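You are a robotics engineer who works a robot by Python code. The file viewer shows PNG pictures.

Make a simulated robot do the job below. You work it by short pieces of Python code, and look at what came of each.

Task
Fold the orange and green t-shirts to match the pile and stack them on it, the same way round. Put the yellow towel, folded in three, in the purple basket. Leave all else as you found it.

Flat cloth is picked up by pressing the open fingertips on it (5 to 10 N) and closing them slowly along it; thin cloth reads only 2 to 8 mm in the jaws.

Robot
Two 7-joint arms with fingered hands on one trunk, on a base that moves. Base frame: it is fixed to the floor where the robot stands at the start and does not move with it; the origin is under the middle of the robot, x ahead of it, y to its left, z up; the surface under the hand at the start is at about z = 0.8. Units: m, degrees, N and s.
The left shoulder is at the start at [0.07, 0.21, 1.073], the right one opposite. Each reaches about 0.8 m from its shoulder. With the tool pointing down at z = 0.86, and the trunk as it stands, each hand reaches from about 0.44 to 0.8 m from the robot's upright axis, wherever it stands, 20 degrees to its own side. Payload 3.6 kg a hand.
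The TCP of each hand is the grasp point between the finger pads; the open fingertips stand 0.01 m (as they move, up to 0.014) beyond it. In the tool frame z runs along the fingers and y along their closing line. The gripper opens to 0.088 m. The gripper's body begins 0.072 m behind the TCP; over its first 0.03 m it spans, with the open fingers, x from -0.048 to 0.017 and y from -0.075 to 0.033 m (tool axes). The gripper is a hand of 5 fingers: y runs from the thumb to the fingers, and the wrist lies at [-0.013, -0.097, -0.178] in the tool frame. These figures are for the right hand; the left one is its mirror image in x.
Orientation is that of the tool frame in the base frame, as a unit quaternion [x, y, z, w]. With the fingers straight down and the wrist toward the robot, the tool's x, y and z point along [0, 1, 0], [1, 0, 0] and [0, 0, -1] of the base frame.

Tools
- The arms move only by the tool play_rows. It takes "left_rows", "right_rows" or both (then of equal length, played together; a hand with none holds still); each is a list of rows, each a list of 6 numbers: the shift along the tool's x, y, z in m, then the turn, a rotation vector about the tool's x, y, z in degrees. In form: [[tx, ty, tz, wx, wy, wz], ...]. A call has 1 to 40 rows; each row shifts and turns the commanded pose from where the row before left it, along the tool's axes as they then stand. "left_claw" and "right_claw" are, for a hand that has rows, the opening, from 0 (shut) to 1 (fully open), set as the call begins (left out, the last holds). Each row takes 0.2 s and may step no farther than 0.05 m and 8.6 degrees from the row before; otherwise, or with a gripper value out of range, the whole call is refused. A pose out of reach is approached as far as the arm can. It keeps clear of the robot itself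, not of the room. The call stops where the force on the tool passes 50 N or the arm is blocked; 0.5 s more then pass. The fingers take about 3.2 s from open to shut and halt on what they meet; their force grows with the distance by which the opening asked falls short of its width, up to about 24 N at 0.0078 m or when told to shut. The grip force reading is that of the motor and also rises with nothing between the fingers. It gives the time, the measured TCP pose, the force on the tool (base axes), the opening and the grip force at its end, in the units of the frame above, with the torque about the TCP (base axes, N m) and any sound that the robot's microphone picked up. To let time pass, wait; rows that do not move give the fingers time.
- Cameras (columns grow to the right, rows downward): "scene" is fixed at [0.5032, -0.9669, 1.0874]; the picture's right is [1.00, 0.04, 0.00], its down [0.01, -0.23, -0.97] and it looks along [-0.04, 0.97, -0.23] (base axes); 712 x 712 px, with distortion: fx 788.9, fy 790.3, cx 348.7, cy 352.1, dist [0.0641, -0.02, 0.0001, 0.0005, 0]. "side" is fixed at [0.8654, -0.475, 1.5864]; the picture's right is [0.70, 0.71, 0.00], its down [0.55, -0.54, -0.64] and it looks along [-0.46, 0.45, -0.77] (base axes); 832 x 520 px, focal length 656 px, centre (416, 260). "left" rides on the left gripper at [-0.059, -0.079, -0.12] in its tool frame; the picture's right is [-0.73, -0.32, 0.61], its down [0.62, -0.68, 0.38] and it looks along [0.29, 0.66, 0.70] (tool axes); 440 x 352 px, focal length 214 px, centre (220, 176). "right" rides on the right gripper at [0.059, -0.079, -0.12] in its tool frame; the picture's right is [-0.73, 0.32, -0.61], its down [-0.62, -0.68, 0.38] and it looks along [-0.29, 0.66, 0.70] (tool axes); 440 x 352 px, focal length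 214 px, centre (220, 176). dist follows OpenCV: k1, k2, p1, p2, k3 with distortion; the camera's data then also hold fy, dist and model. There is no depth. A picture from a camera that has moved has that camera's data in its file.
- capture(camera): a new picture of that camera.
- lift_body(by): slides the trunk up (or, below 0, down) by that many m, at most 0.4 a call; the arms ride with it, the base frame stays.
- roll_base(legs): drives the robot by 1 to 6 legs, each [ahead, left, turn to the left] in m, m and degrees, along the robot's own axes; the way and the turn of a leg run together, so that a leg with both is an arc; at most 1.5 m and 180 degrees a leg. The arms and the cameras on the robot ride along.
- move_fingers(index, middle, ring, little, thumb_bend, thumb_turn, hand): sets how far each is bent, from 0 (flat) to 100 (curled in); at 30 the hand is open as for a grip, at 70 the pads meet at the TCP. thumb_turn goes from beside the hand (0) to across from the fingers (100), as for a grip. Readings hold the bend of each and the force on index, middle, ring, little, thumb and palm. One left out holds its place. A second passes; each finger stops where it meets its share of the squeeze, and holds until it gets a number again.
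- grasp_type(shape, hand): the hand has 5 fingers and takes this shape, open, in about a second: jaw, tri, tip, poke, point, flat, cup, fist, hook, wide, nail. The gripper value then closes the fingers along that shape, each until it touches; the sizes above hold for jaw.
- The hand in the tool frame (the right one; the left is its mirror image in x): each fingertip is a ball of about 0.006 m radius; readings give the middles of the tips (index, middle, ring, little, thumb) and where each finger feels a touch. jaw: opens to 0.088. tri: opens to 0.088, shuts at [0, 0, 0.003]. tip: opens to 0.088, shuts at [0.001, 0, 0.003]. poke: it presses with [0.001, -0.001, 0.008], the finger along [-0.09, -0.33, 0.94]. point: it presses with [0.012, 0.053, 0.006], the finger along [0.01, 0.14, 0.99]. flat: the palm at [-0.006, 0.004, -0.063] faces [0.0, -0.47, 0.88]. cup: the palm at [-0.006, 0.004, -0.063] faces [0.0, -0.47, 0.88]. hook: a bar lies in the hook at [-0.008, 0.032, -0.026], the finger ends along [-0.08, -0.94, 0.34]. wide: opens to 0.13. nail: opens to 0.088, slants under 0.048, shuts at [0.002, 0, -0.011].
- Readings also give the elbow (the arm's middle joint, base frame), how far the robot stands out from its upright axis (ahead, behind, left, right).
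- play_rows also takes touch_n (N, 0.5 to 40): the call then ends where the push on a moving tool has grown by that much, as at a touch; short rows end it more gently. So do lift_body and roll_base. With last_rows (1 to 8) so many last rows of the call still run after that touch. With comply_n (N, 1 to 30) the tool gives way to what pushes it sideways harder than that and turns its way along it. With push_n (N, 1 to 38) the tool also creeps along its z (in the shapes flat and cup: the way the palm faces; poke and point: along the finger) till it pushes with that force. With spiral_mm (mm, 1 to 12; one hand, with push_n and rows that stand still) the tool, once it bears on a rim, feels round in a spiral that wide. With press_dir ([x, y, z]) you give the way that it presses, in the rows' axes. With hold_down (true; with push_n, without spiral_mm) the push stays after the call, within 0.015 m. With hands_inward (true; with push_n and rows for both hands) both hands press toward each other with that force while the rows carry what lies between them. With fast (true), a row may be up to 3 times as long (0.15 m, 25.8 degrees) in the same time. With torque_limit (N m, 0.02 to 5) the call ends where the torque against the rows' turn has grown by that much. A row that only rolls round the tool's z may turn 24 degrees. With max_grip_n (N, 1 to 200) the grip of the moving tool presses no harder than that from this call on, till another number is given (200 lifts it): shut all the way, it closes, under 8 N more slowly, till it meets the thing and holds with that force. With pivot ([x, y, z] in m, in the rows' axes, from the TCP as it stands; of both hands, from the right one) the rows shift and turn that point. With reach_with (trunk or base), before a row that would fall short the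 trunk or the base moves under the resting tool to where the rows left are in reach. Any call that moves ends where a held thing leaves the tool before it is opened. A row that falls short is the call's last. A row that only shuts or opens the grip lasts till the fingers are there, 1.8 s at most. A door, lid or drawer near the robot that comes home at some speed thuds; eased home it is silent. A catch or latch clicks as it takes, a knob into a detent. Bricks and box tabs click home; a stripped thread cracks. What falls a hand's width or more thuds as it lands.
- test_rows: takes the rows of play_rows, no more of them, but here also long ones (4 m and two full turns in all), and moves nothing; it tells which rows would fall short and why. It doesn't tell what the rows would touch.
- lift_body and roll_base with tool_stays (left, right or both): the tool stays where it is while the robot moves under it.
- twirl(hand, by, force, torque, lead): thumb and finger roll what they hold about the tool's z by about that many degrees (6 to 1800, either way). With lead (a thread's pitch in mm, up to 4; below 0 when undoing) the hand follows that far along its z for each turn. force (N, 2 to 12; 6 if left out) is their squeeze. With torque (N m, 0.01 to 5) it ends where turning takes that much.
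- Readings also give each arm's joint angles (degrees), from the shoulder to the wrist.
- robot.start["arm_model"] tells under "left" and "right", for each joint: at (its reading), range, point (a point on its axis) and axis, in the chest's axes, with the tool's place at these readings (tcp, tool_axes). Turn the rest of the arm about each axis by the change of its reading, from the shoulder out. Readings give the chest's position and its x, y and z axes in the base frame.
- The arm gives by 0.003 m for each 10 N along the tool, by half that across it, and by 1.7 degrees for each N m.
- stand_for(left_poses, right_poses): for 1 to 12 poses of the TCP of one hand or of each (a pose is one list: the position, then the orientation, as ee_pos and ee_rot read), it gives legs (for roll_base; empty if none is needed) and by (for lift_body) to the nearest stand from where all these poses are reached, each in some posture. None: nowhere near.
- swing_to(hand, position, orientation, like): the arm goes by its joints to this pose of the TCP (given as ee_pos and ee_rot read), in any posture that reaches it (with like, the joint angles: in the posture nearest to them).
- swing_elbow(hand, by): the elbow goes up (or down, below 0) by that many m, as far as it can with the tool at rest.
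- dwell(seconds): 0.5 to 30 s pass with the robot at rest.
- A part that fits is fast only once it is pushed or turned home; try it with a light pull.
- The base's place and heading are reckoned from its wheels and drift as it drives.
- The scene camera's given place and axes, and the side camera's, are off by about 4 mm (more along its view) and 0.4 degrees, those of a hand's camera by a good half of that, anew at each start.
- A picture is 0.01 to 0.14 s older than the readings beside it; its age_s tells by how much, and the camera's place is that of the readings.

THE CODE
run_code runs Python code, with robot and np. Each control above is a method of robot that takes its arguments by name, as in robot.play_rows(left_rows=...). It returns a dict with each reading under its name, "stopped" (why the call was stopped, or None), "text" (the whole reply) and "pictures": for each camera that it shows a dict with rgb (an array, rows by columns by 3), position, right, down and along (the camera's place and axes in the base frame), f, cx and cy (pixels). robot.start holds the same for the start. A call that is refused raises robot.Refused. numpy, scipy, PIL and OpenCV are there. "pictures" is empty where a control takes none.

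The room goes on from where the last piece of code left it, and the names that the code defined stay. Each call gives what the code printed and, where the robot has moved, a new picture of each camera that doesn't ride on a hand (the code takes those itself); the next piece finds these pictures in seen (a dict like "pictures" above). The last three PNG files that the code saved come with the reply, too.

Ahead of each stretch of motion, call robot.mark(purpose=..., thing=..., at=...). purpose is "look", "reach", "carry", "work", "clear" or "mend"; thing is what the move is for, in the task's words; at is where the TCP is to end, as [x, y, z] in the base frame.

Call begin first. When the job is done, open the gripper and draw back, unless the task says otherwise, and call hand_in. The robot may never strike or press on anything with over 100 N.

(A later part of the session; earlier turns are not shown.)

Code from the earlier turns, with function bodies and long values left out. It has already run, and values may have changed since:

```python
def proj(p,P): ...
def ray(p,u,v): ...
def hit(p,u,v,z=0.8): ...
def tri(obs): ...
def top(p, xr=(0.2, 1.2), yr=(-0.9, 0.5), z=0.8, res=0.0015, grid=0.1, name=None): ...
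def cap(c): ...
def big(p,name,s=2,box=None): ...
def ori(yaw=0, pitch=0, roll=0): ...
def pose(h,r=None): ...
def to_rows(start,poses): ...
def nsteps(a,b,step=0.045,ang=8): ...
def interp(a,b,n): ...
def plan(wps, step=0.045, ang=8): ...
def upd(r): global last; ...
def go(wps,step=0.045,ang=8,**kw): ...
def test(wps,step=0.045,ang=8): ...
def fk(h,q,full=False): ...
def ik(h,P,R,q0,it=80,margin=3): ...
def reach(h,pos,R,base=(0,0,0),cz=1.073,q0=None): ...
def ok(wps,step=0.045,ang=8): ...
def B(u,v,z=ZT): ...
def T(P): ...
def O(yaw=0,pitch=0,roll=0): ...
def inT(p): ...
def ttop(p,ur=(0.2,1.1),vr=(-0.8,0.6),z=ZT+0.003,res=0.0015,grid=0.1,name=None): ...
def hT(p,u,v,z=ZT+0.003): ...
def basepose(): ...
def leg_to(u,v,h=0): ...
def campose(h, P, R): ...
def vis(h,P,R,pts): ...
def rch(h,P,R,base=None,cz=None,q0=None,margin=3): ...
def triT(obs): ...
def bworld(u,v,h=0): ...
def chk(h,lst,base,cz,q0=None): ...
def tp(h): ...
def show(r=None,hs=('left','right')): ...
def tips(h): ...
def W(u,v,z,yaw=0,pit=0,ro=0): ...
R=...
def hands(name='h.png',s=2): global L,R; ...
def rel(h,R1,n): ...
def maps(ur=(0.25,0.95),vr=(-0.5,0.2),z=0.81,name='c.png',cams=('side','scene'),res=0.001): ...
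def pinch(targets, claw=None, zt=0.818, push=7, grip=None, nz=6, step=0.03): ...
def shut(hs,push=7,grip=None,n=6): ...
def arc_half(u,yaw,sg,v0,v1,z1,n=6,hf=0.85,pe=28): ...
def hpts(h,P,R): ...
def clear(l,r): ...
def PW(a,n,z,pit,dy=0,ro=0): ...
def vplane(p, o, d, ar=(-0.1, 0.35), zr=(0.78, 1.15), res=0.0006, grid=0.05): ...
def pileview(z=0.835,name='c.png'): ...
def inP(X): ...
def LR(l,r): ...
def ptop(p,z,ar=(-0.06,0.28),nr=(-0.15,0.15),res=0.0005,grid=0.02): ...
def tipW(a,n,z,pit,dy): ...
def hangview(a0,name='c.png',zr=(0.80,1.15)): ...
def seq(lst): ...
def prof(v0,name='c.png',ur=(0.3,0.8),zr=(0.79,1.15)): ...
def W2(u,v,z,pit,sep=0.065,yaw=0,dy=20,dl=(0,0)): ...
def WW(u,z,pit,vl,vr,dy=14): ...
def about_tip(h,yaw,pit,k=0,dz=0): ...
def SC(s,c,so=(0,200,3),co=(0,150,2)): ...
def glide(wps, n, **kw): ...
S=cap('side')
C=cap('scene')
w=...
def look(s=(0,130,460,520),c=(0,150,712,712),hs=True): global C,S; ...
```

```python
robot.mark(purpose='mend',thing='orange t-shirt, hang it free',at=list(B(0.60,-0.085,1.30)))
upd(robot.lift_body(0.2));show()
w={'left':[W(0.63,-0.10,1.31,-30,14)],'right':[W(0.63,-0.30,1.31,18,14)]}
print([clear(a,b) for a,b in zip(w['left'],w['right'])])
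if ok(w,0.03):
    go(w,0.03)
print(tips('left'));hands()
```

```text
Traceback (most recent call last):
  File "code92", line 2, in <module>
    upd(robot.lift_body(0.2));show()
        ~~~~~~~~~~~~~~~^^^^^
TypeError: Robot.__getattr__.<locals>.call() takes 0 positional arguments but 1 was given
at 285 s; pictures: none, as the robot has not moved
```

```python
upd(robot.lift_body(by=0.2));show()
w={'left':[W(0.63,-0.10,1.31,-30,14)],'right':[W(0.63,-0.30,1.31,18,14)]}
print([clear(a,b) for a,b in zip(w['left'],w['right'])])
if ok(w,0.03):
    go(w,0.03)
print(tips('left'));hands()
```

```text
t 287.9 stopped None base [ 0.011 -0.199 -0.25 ] cz 1.4055
  left [ 0.5402 -0.0852  1.1518] F [ 0.2 -1.8 -1.2] open 0.011 g 13.6 ff [0.1, 0.0, 0.1, 0.1, 0.0, 0.1] q [75, 53, -88, 111, 64, -41, 20]
  right [ 0.5302 -0.2911  1.1527] F [ 0.8 -0.5 -0.8] open 0.0068 g 14.4 ff [0.1, 0.0, 0.0, 0.0, 0.0, 0.0] q [67, 47, -83, 121, 28, -65, 66]
[0.134]
t 290.4 stopped None base [ 0.011 -0.199 -0.25 ] cz 1.4049
  left [ 0.6303 -0.1004  1.3117] F [-0.3 -2.5 -1.2] open 0.011 g 14.2 ff [0.0, 0.1, 0.1, 0.0, 0.1, 0.0] q [90, 43, -79, 99, 66, -55, 32]
  right [ 0.6296 -0.2995  1.3113] F [-0.3 -1.4 -0.6] open 0.0068 g 14.6 ff [0.0, 0.0, 0.0, 0.1, 0.1, 0.1] q [86, 40, -74, 102, 54, -66, 46]
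[[ 0.6561 -0.1208  1.3147]
 [ 0.6292 -0.0889  1.3103]
 [ 0.6543 -0.087   1.3148]
 [ 0.6591 -0.0754  1.3252]
 [ 0.6429 -0.1109  1.3228]]
at 291 s; pictures: scene, side, h.png
```

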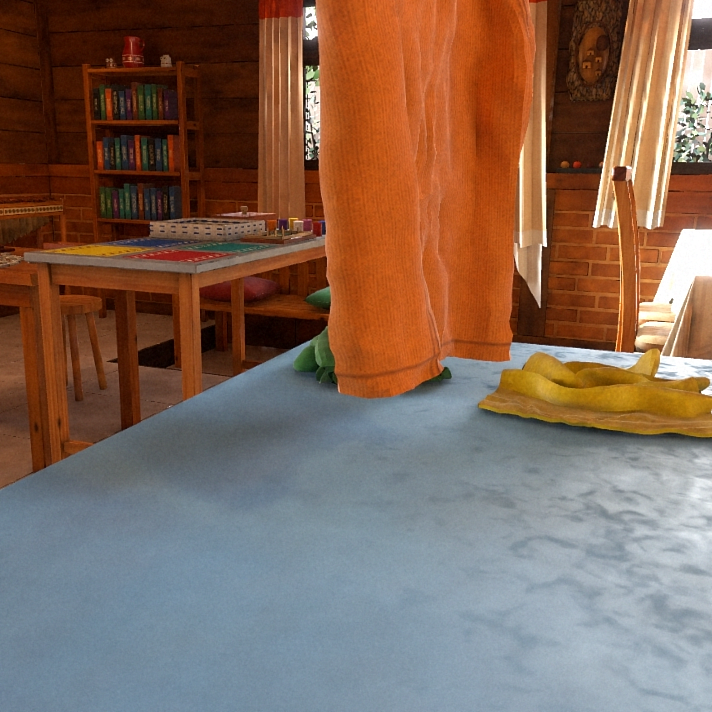

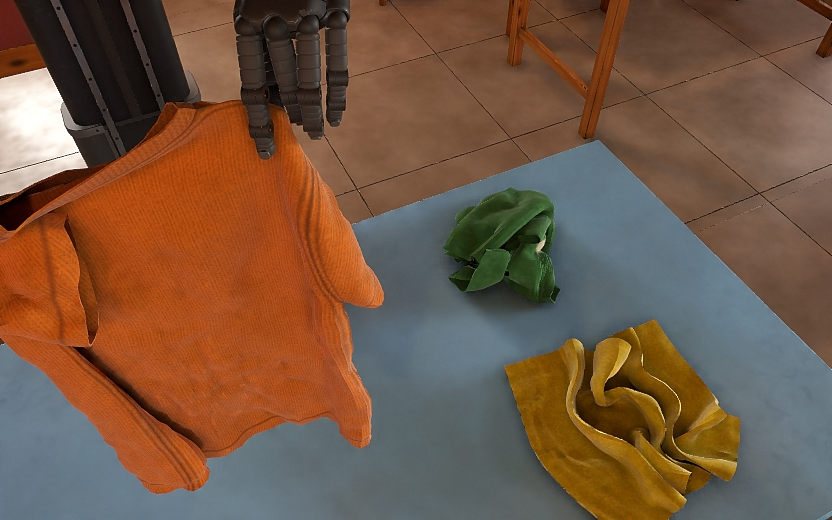

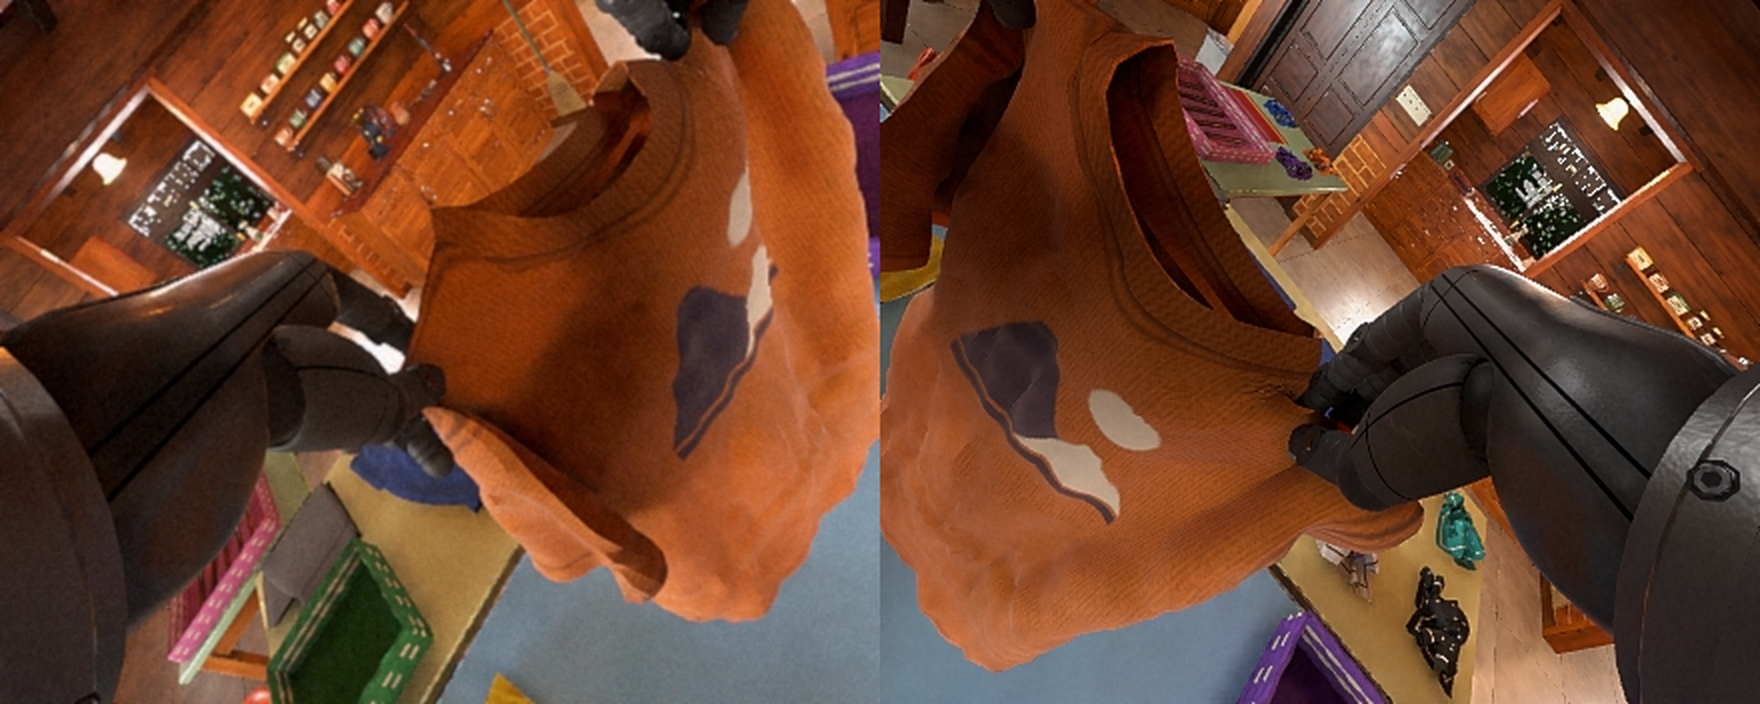

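```python
path=[(0.80,1.28,35),(0.79,1.235,35),(0.70,1.185,28),(0.55,1.06,18),(0.42,0.92,10),(0.335,0.83,5)]
bp=basepose()
for cz in (1.40,1.34,1.30,1.26,1.22):
    print(cz,chk('left',[(u,-0.065,z,-25,p) for u,z,p in path],bp,cz),chk('right',[(u,-0.265,z,18,p) for u,z,p in path],bp,cz))
```

```text
1.4 ('######', array([ -3.,  40., -57., 100., -18., -33.,  57.])) ('######', array([ -1.,  29., -60.,  97., -25., -44.,  63.]))
1.34 ('######', array([  3.,  49., -63., 114., -14., -42.,  60.])) ('######', array([  1.,  34., -62., 111., -19., -54.,  60.]))
1.3 ('######', array([  7.,  53., -66., 122., -10., -48.,  60.])) ('######', array([  3.,  37., -63., 120., -16., -61.,  58.]))
1.26 ('######', array([ 12.,  57., -69., 130.,  -7., -54.,  61.])) ('######', array([  8.,  40., -66., 127., -12., -68.,  59.]))
1.22 ('######', array([ 19.,  61., -73., 138.,  -2., -59.,  63.])) ('######', array([ 16.,  42., -71., 135.,  -8., -76.,  62.]))
at 291 s; pictures: none, as the robot has not moved
```

```python
robot.mark(purpose='mend',thing='orange t-shirt, lay it flat face down',at=list(B(0.335,-0.065,0.83)))
path=[(0.74,1.30,28),(0.81,1.28,35),(0.80,1.235,35),(0.71,1.185,28),(0.56,1.06,18),(0.43,0.925,12),(0.345,0.835,10)]
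w={'left':[W(u,-0.065,z,-25,p) for u,z,p in path],'right':[W(u,-0.267,z,14,p) for u,z,p in path]}
print([clear(a,b) for a,b in zip(w['left'],w['right'])],len(plan(w,0.03)['left_rows']))
if ok(w,0.03):
    go(w,0.03)
    maps((0.25,0.9),(-0.5,0.2),0.81);hands()
```

```text
[0.131, 0.136, 0.136, 0.131, 0.122, 0.115, 0.113] 32
t 298.7 stopped None base [ 0.011 -0.199 -0.25 ] cz 1.4039
  left [ 0.3433 -0.0635  0.8359] F [-0.1 -1.5 -0.7] open 0.011 g 13.7 ff [0.0, 0.0, 0.0, 0.1, 0.0, 0.0] q [0, 43, -63, 98, -32, -30, 73]
  right [ 0.3472 -0.2657  0.8339] F [ 0.4 -0.4  0.5] open 0.0033 g 13.8 ff [0.1, 0.1, 0.0, 0.0, 0.1, 0.0] q [18, 33, -89, 95, -34, -55, 95]
at 299 s; pictures: scene, side, c.png, h.png
```

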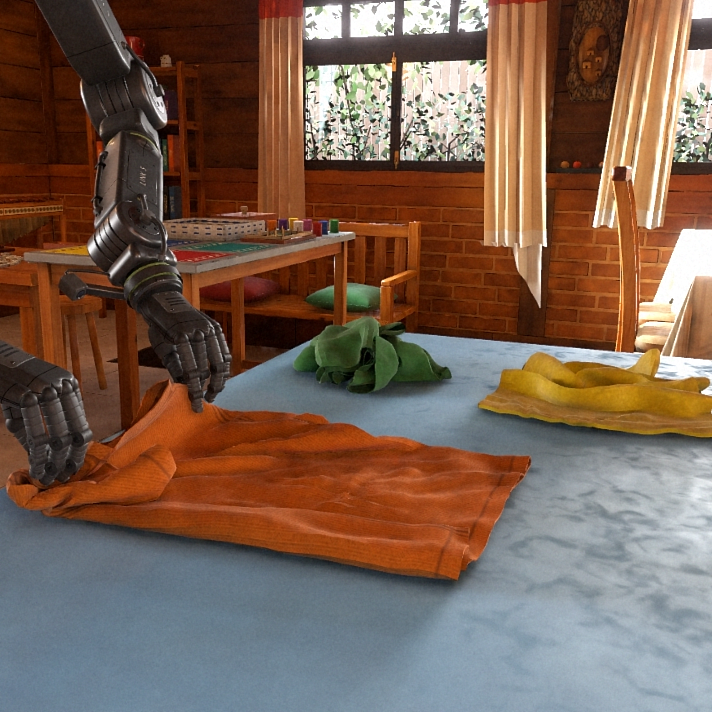

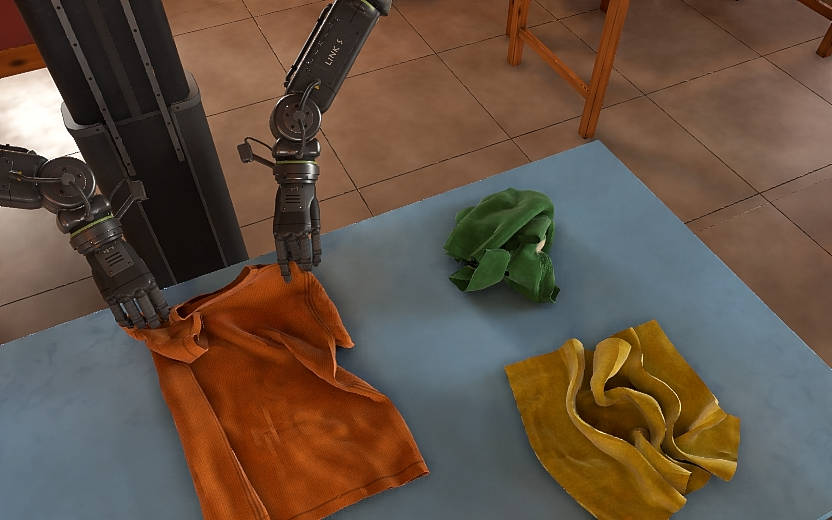

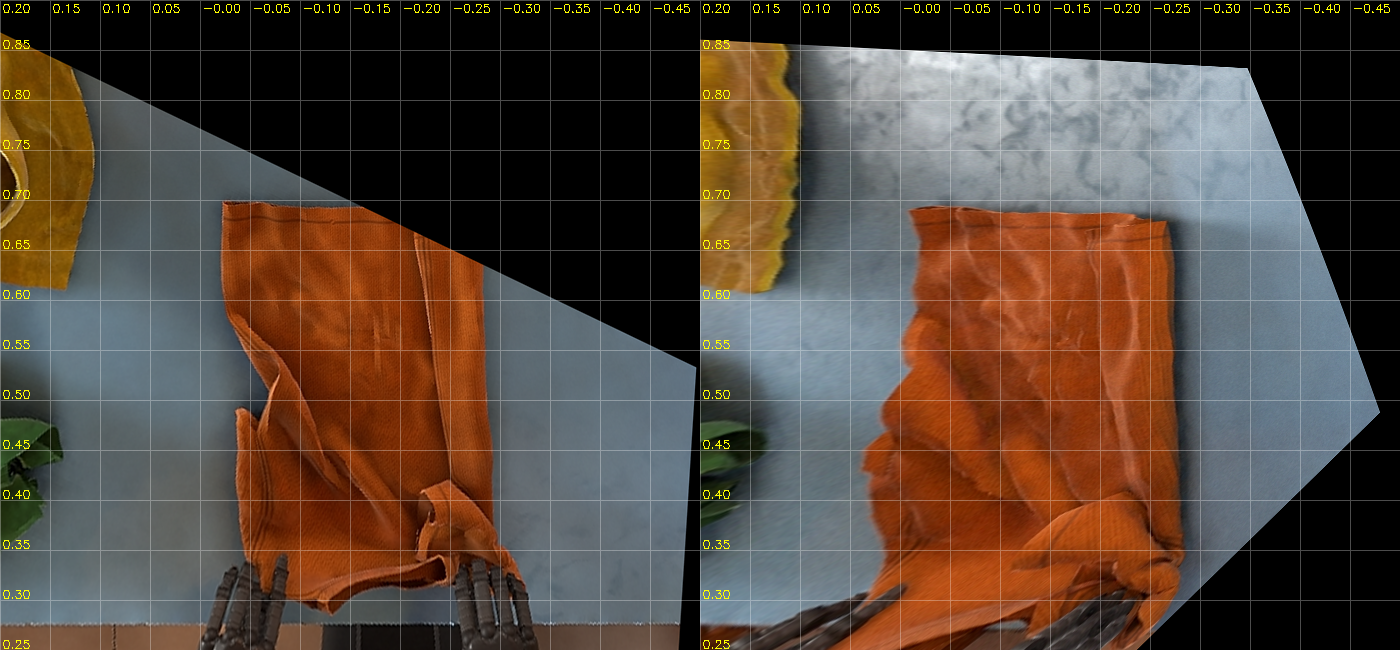

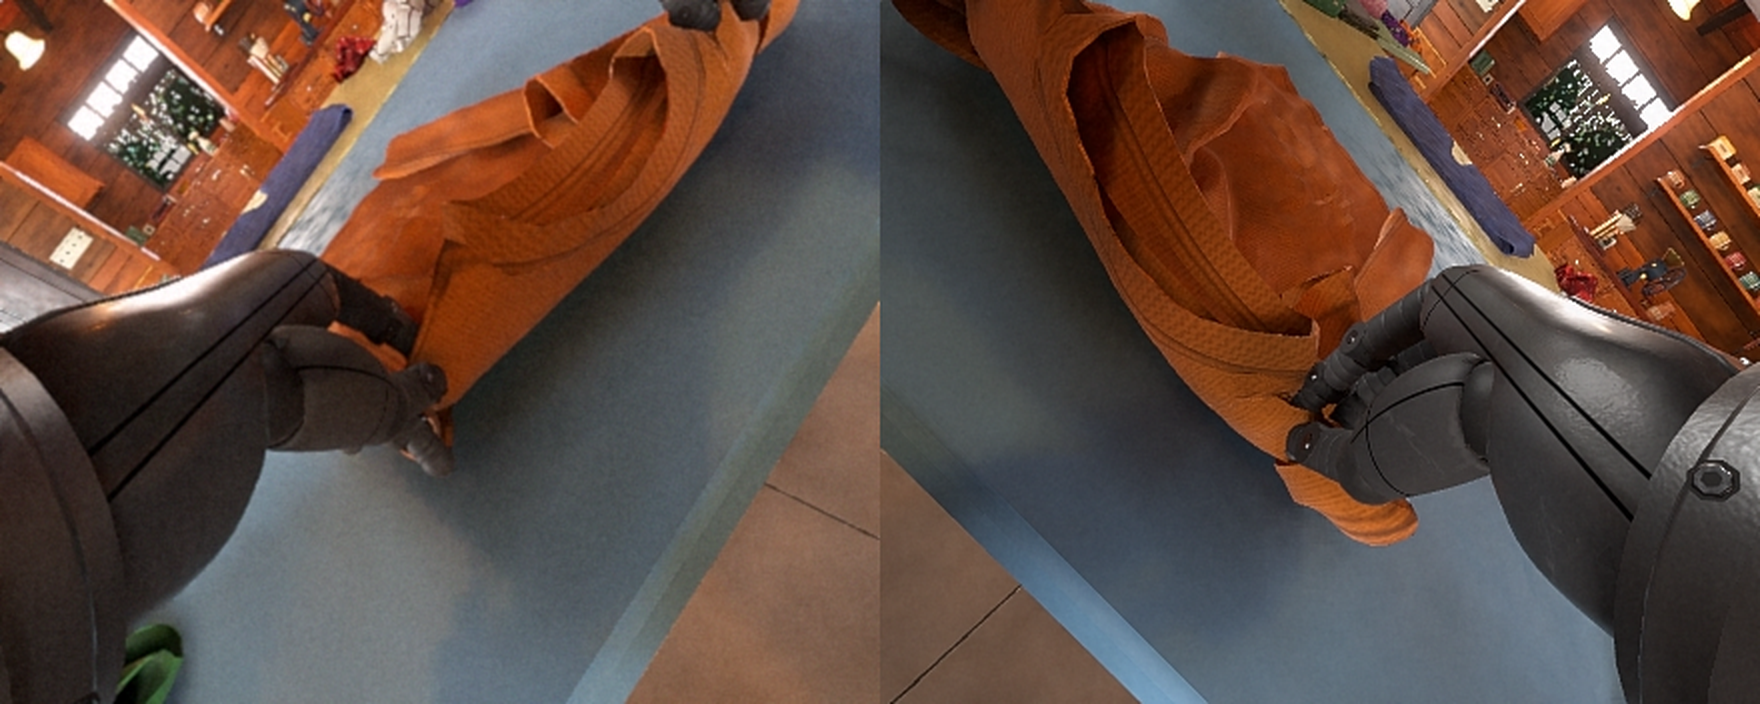

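```python
print(LR((445,205),(1110,22)),LR((650,30),(1315,322)))
S=cap('side');C=cap('scene')
big(S,'a.png',3,(60,220,460,520))
big(C,'b.png',2.5,(0,330,600,620))
print(tips('left'),tips('right'))
```

```text
(array([ 0.3644, -0.1279,  0.8756]), array([0.0039, 0.0039])) (array([ 0.3638, -0.2379,  0.8536]), array([0.0019, 0.0019]))
[[ 0.3707 -0.0818  0.8365]
 [ 0.3412 -0.0521  0.835 ]
 [ 0.3663 -0.0483  0.8378]
 [ 0.3709 -0.0366  0.8482]
 [ 0.3575 -0.0733  0.8457]] [[ 0.355  -0.2576  0.8312]
 [ 0.3592 -0.2731  0.8315]
 [ 0.3553 -0.2872  0.8338]
 [ 0.3593 -0.2997  0.8447]
 [ 0.3442 -0.265   0.8328]]
at 299 s; pictures: a.png, b.png
```

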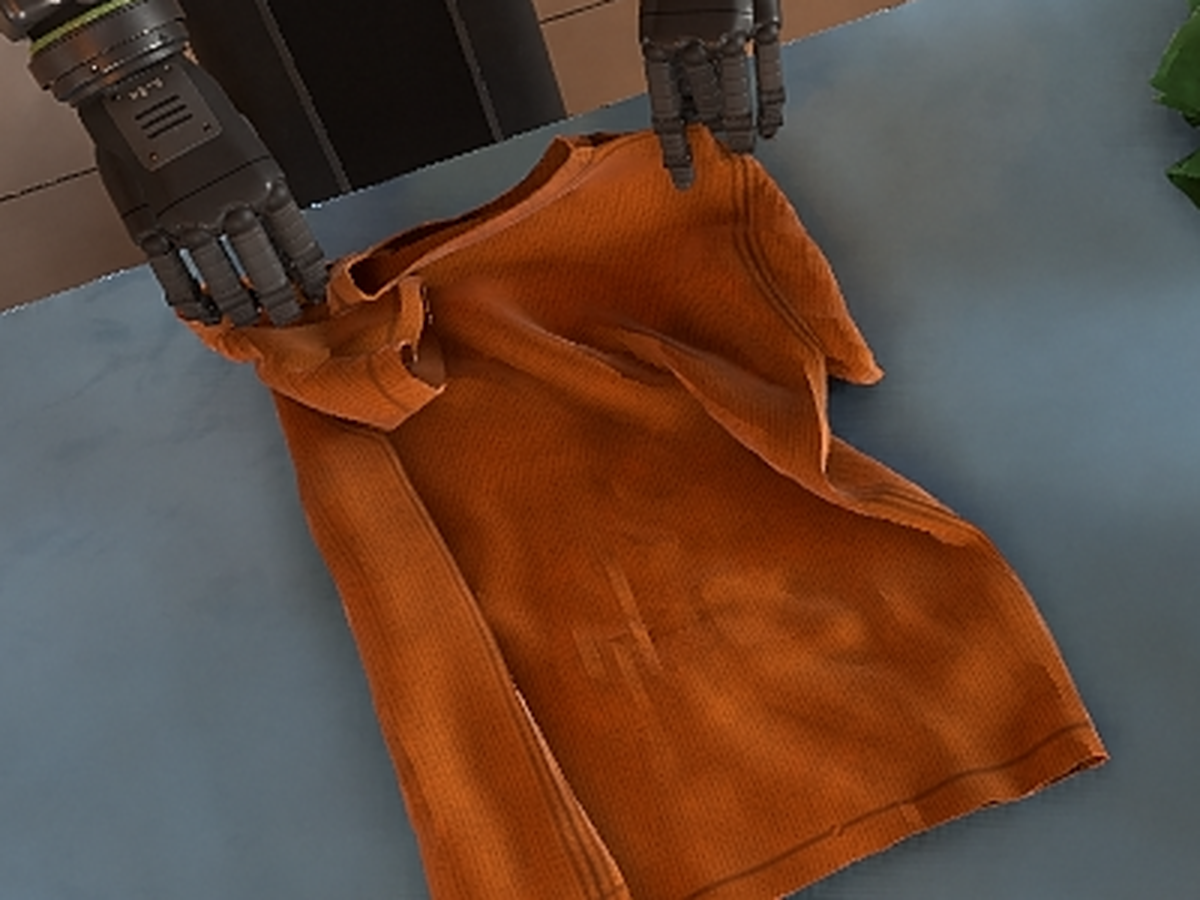

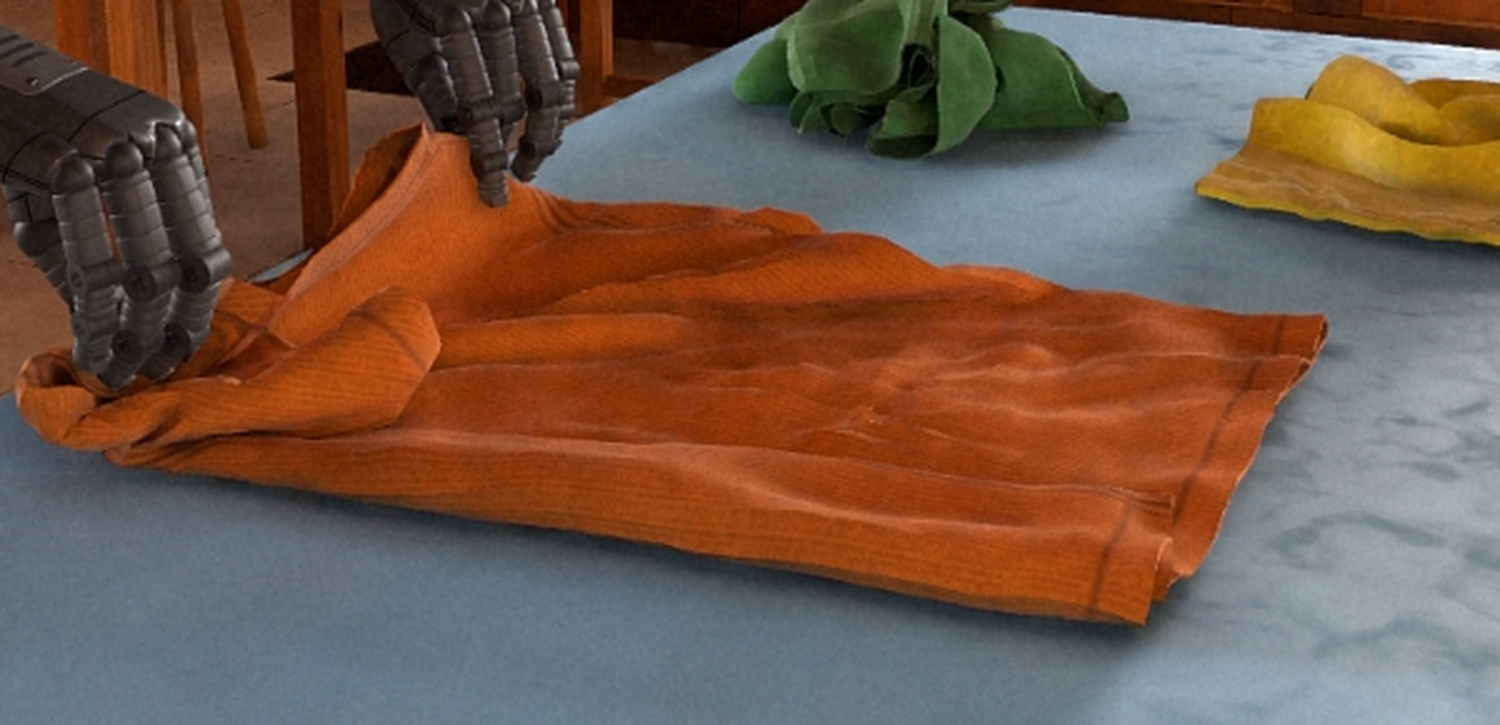

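```python
robot.mark(purpose='mend',thing='orange t-shirt, regrip the right shoulder',at=list(B(0.37,-0.33,0.92)))
glide({'right':W(0.347,-0.268,0.836,14,8)},6,right_claw=0.4)
w={'right':[W(0.35,-0.28,0.88,18,6),W(0.38,-0.35,0.93,35,4)]}
if ok(w,0.03): go(w,0.03)
S=cap('side');C=cap('scene')
big(S,'a.png',3,(0,220,400,520))
big(C,'b.png',2.5,(0,330,600,620));hands()
```

```text
t 300.4 stopped None base [ 0.011 -0.199 -0.25 ] cz 1.4039
  right [ 0.3465 -0.2678  0.8356] F [-0.1 -1.1  0. ] open 0.0339 g 0.1 ff [0.1, 0.0, 0.1, 0.1, 0.0, 0.1] q [19, 33, -89, 96, -29, -56, 92]
t 302.2 stopped None base [ 0.011 -0.199 -0.25 ] cz 1.405
  right [ 0.3808 -0.3511  0.9302] F [-0.2 -1.  -0.7] open 0.0339 g 0.1 ff [0.1, 0.1, 0.0, 0.1, 0.1, 0.0] q [41, 57, -97, 114, -3, -35, 68]
at 302 s; pictures: scene, side, a.png, b.png, h.png
```

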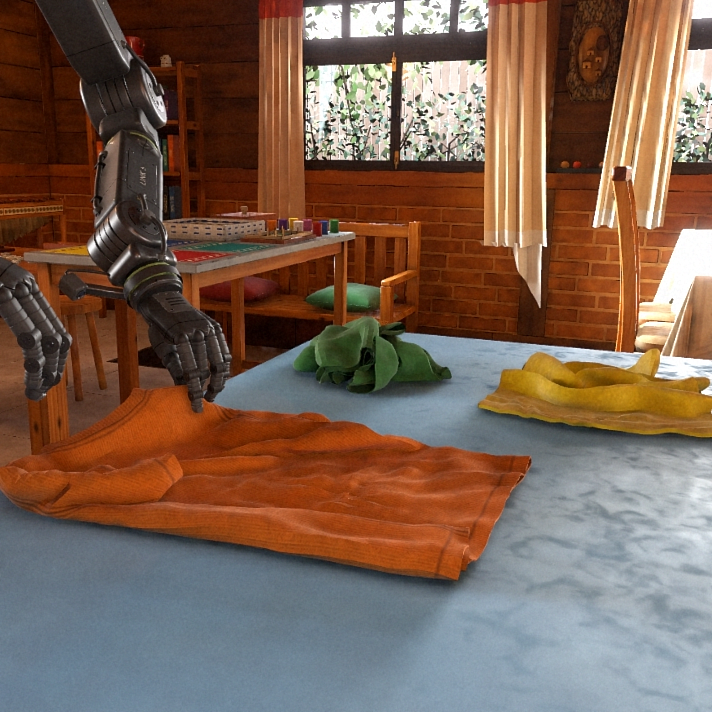

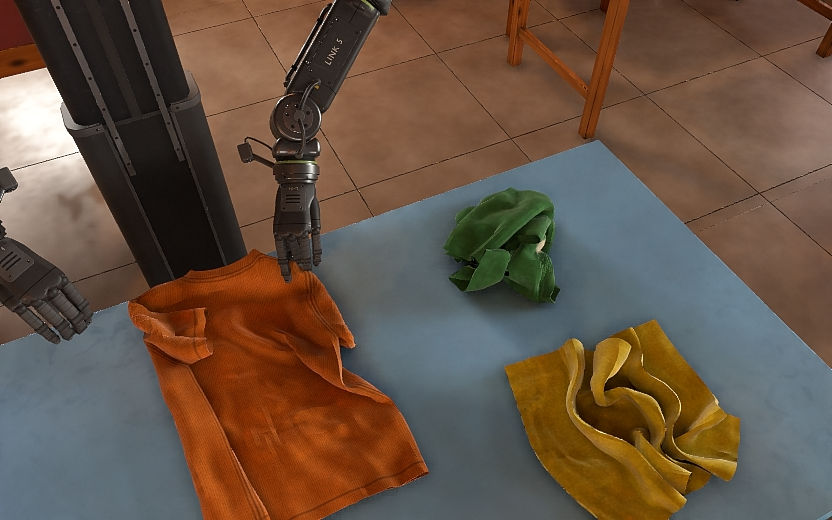

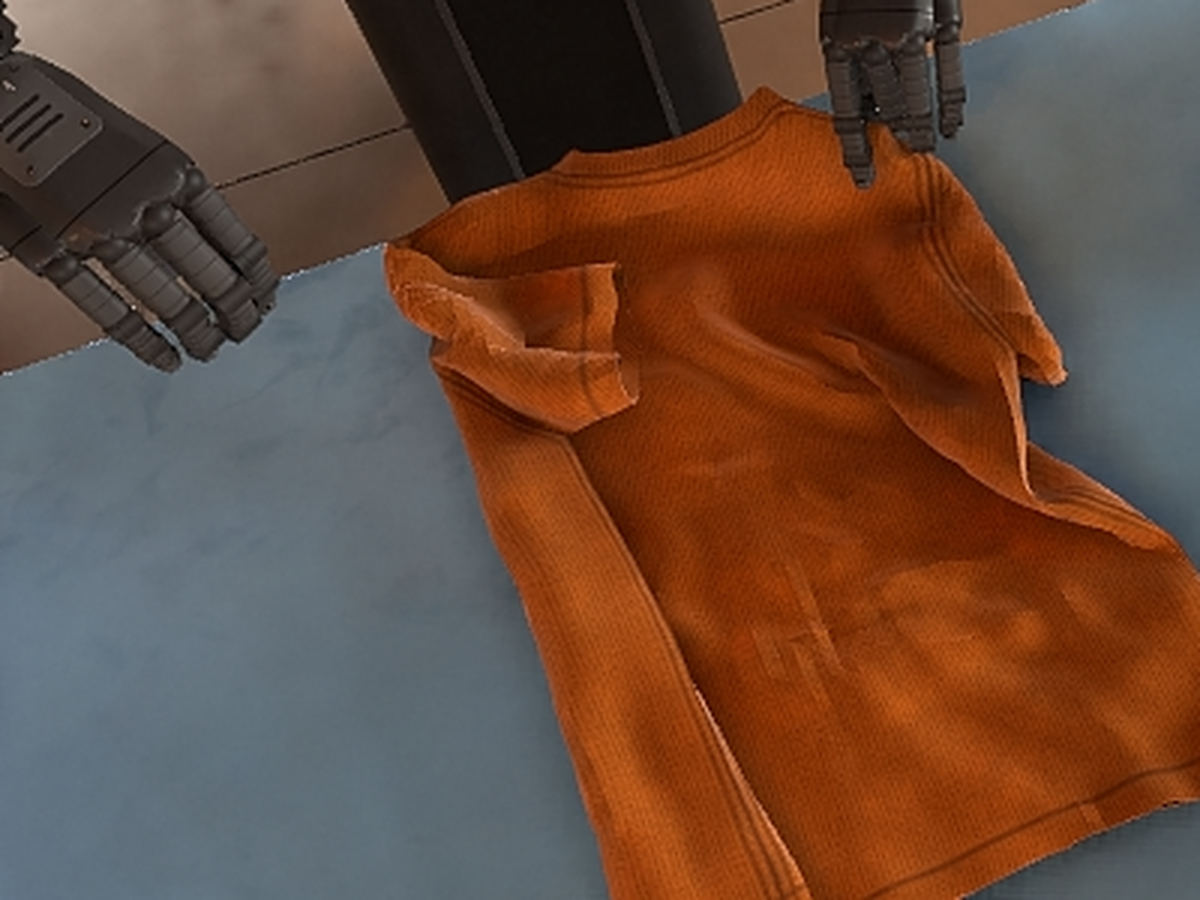

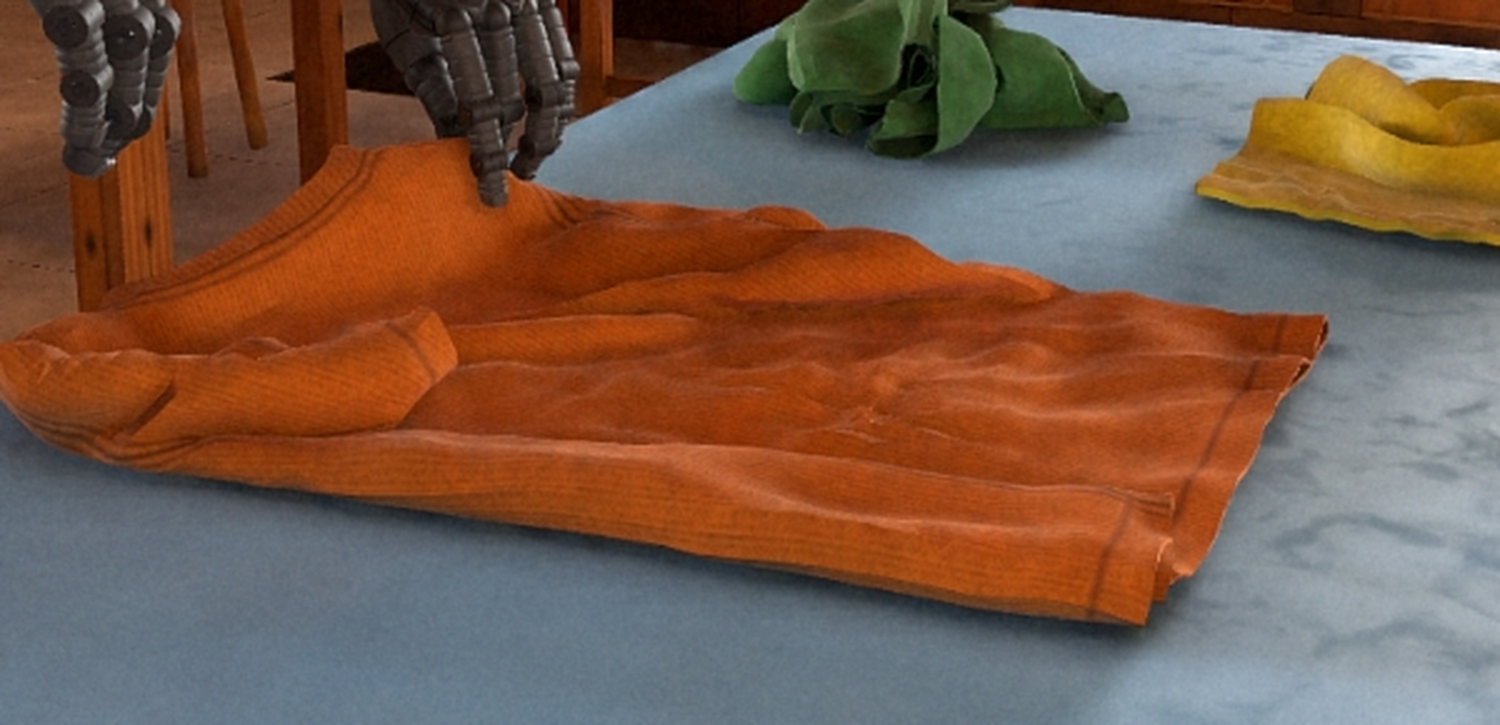

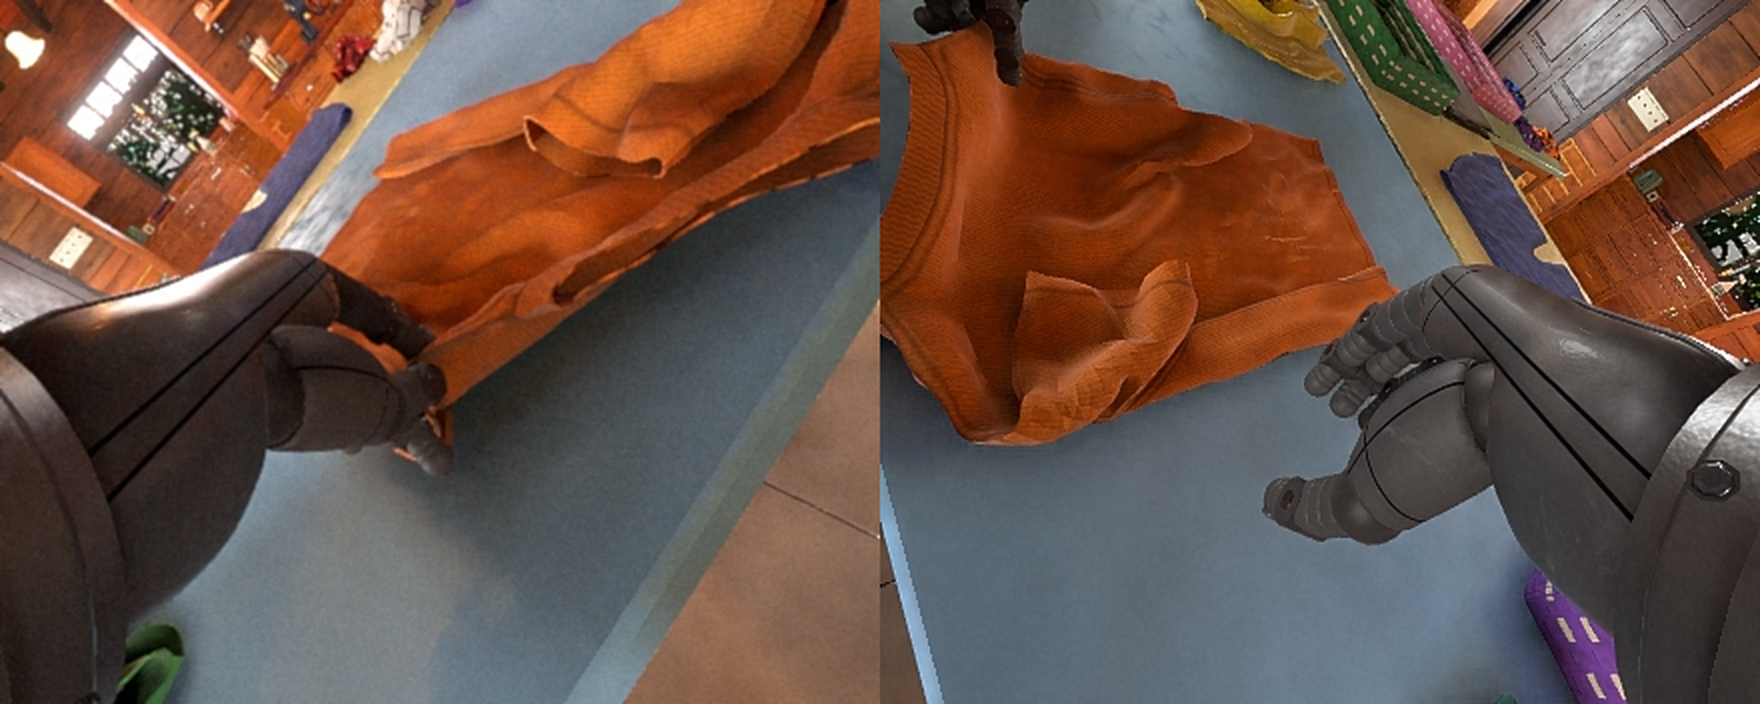

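```python
def SR(s,r,so=(0,220,3)):
    return triT([(S,s[0]/so[2]+so[0],s[1]/so[2]+so[1]),(R,(r[0]-880)/2,r[1]/2)])
for n,s,r in [('hem top',(615,263),(1030,272)),('hem high',(618,353),(1185,262)),('hem low',(637,400),(1197,310)),('shoulder end',(387,245),(985,443)),('armpit',(575,433),(1190,345)),('neckL',(765,88),(890,45)),('Lsleeve',(1065,378),(1175,97)),('Lhem',(1105+180,758),(1318,140))]:
    print(n,SR(s,r))
maps((0.22,0.8),(-0.45,0.15),0.812,cams=('side',))
```

```text
hem top (array([ 0.3496, -0.2086,  0.8211]), array([0.0032, 0.0032]))
hem high (array([ 0.4223, -0.2205,  0.849 ]), array([0.0055, 0.0055]))
hem low (array([ 0.4343, -0.2299,  0.8212]), array([0.0153, 0.0153]))
shoulder end (array([ 0.3075, -0.2995,  0.8413]), array([0.0008, 0.0008]))
armpit (array([ 0.4274, -0.2551,  0.8094]), array([0.0093, 0.0093]))
neckL (array([ 0.3142, -0.1153,  0.8628]), array([0.0041, 0.0041]))
Lsleeve (array([ 0.5042, -0.0402,  0.8232]), array([0.0035, 0.0035]))
Lhem (array([ 0.7042, -0.0298,  0.8163]), array([0.0058, 0.0058]))
at 302 s; pictures: c.png
```

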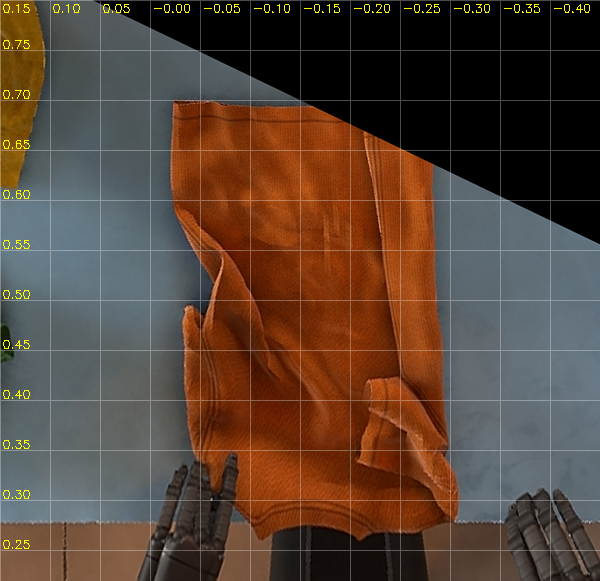

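```python
robot.mark(purpose='mend',thing='orange t-shirt, brush the right sleeve out',at=list(B(0.385,-0.44,0.83)))
w={'right':[W(0.39,-0.26,0.915,58,0),W(0.392,-0.18,0.875,70,0),W(0.39,-0.178,0.821,72,0)]}
w2={'right':[W(0.388,-0.25,0.823,72,0),W(0.385,-0.33,0.822,72,0),W(0.385,-0.41,0.818,72,0),W(0.385,-0.45,0.86,72,0)]}
print([clear(pose('left'),b) for b in w['right']])
if ok({'right':w['right']+w2['right']},0.03):
    go(w,0.03,right_claw=0.15)
    go(w2,0.02)
    S=cap('side');C=cap('scene')
    big(S,'a.png',3,(0,220,400,520));hands()
    maps((0.22,0.8),(-0.5,0.15),0.812)
```

```text
[0.15, 0.067, 0.06]
t 305.4 stopped None base [ 0.011 -0.199 -0.25 ] cz 1.4039
  right [ 0.3902 -0.1776  0.8204] F [ 0.7 -0.6  0.4] open 0.0125 g 0.1 ff [0.0, 0.0, 0.0, 0.0, 0.0, 0.1] q [54, 15, -121, 73, 26, -12, 38]
t 309.7 stopped None base [ 0.011 -0.199 -0.25 ] cz 1.4039
  right [ 0.3853 -0.4508  0.8595] F [ 0.1 -0.1  0.4] open 0.0125 g 0.0 ff [0.0, 0.0, 0.0, 0.1, 0.1, 0.1] q [67, 50, -136, 84, 19, 14, 35]
at 310 s; pictures: scene, side, a.png, h.png, c.png
```

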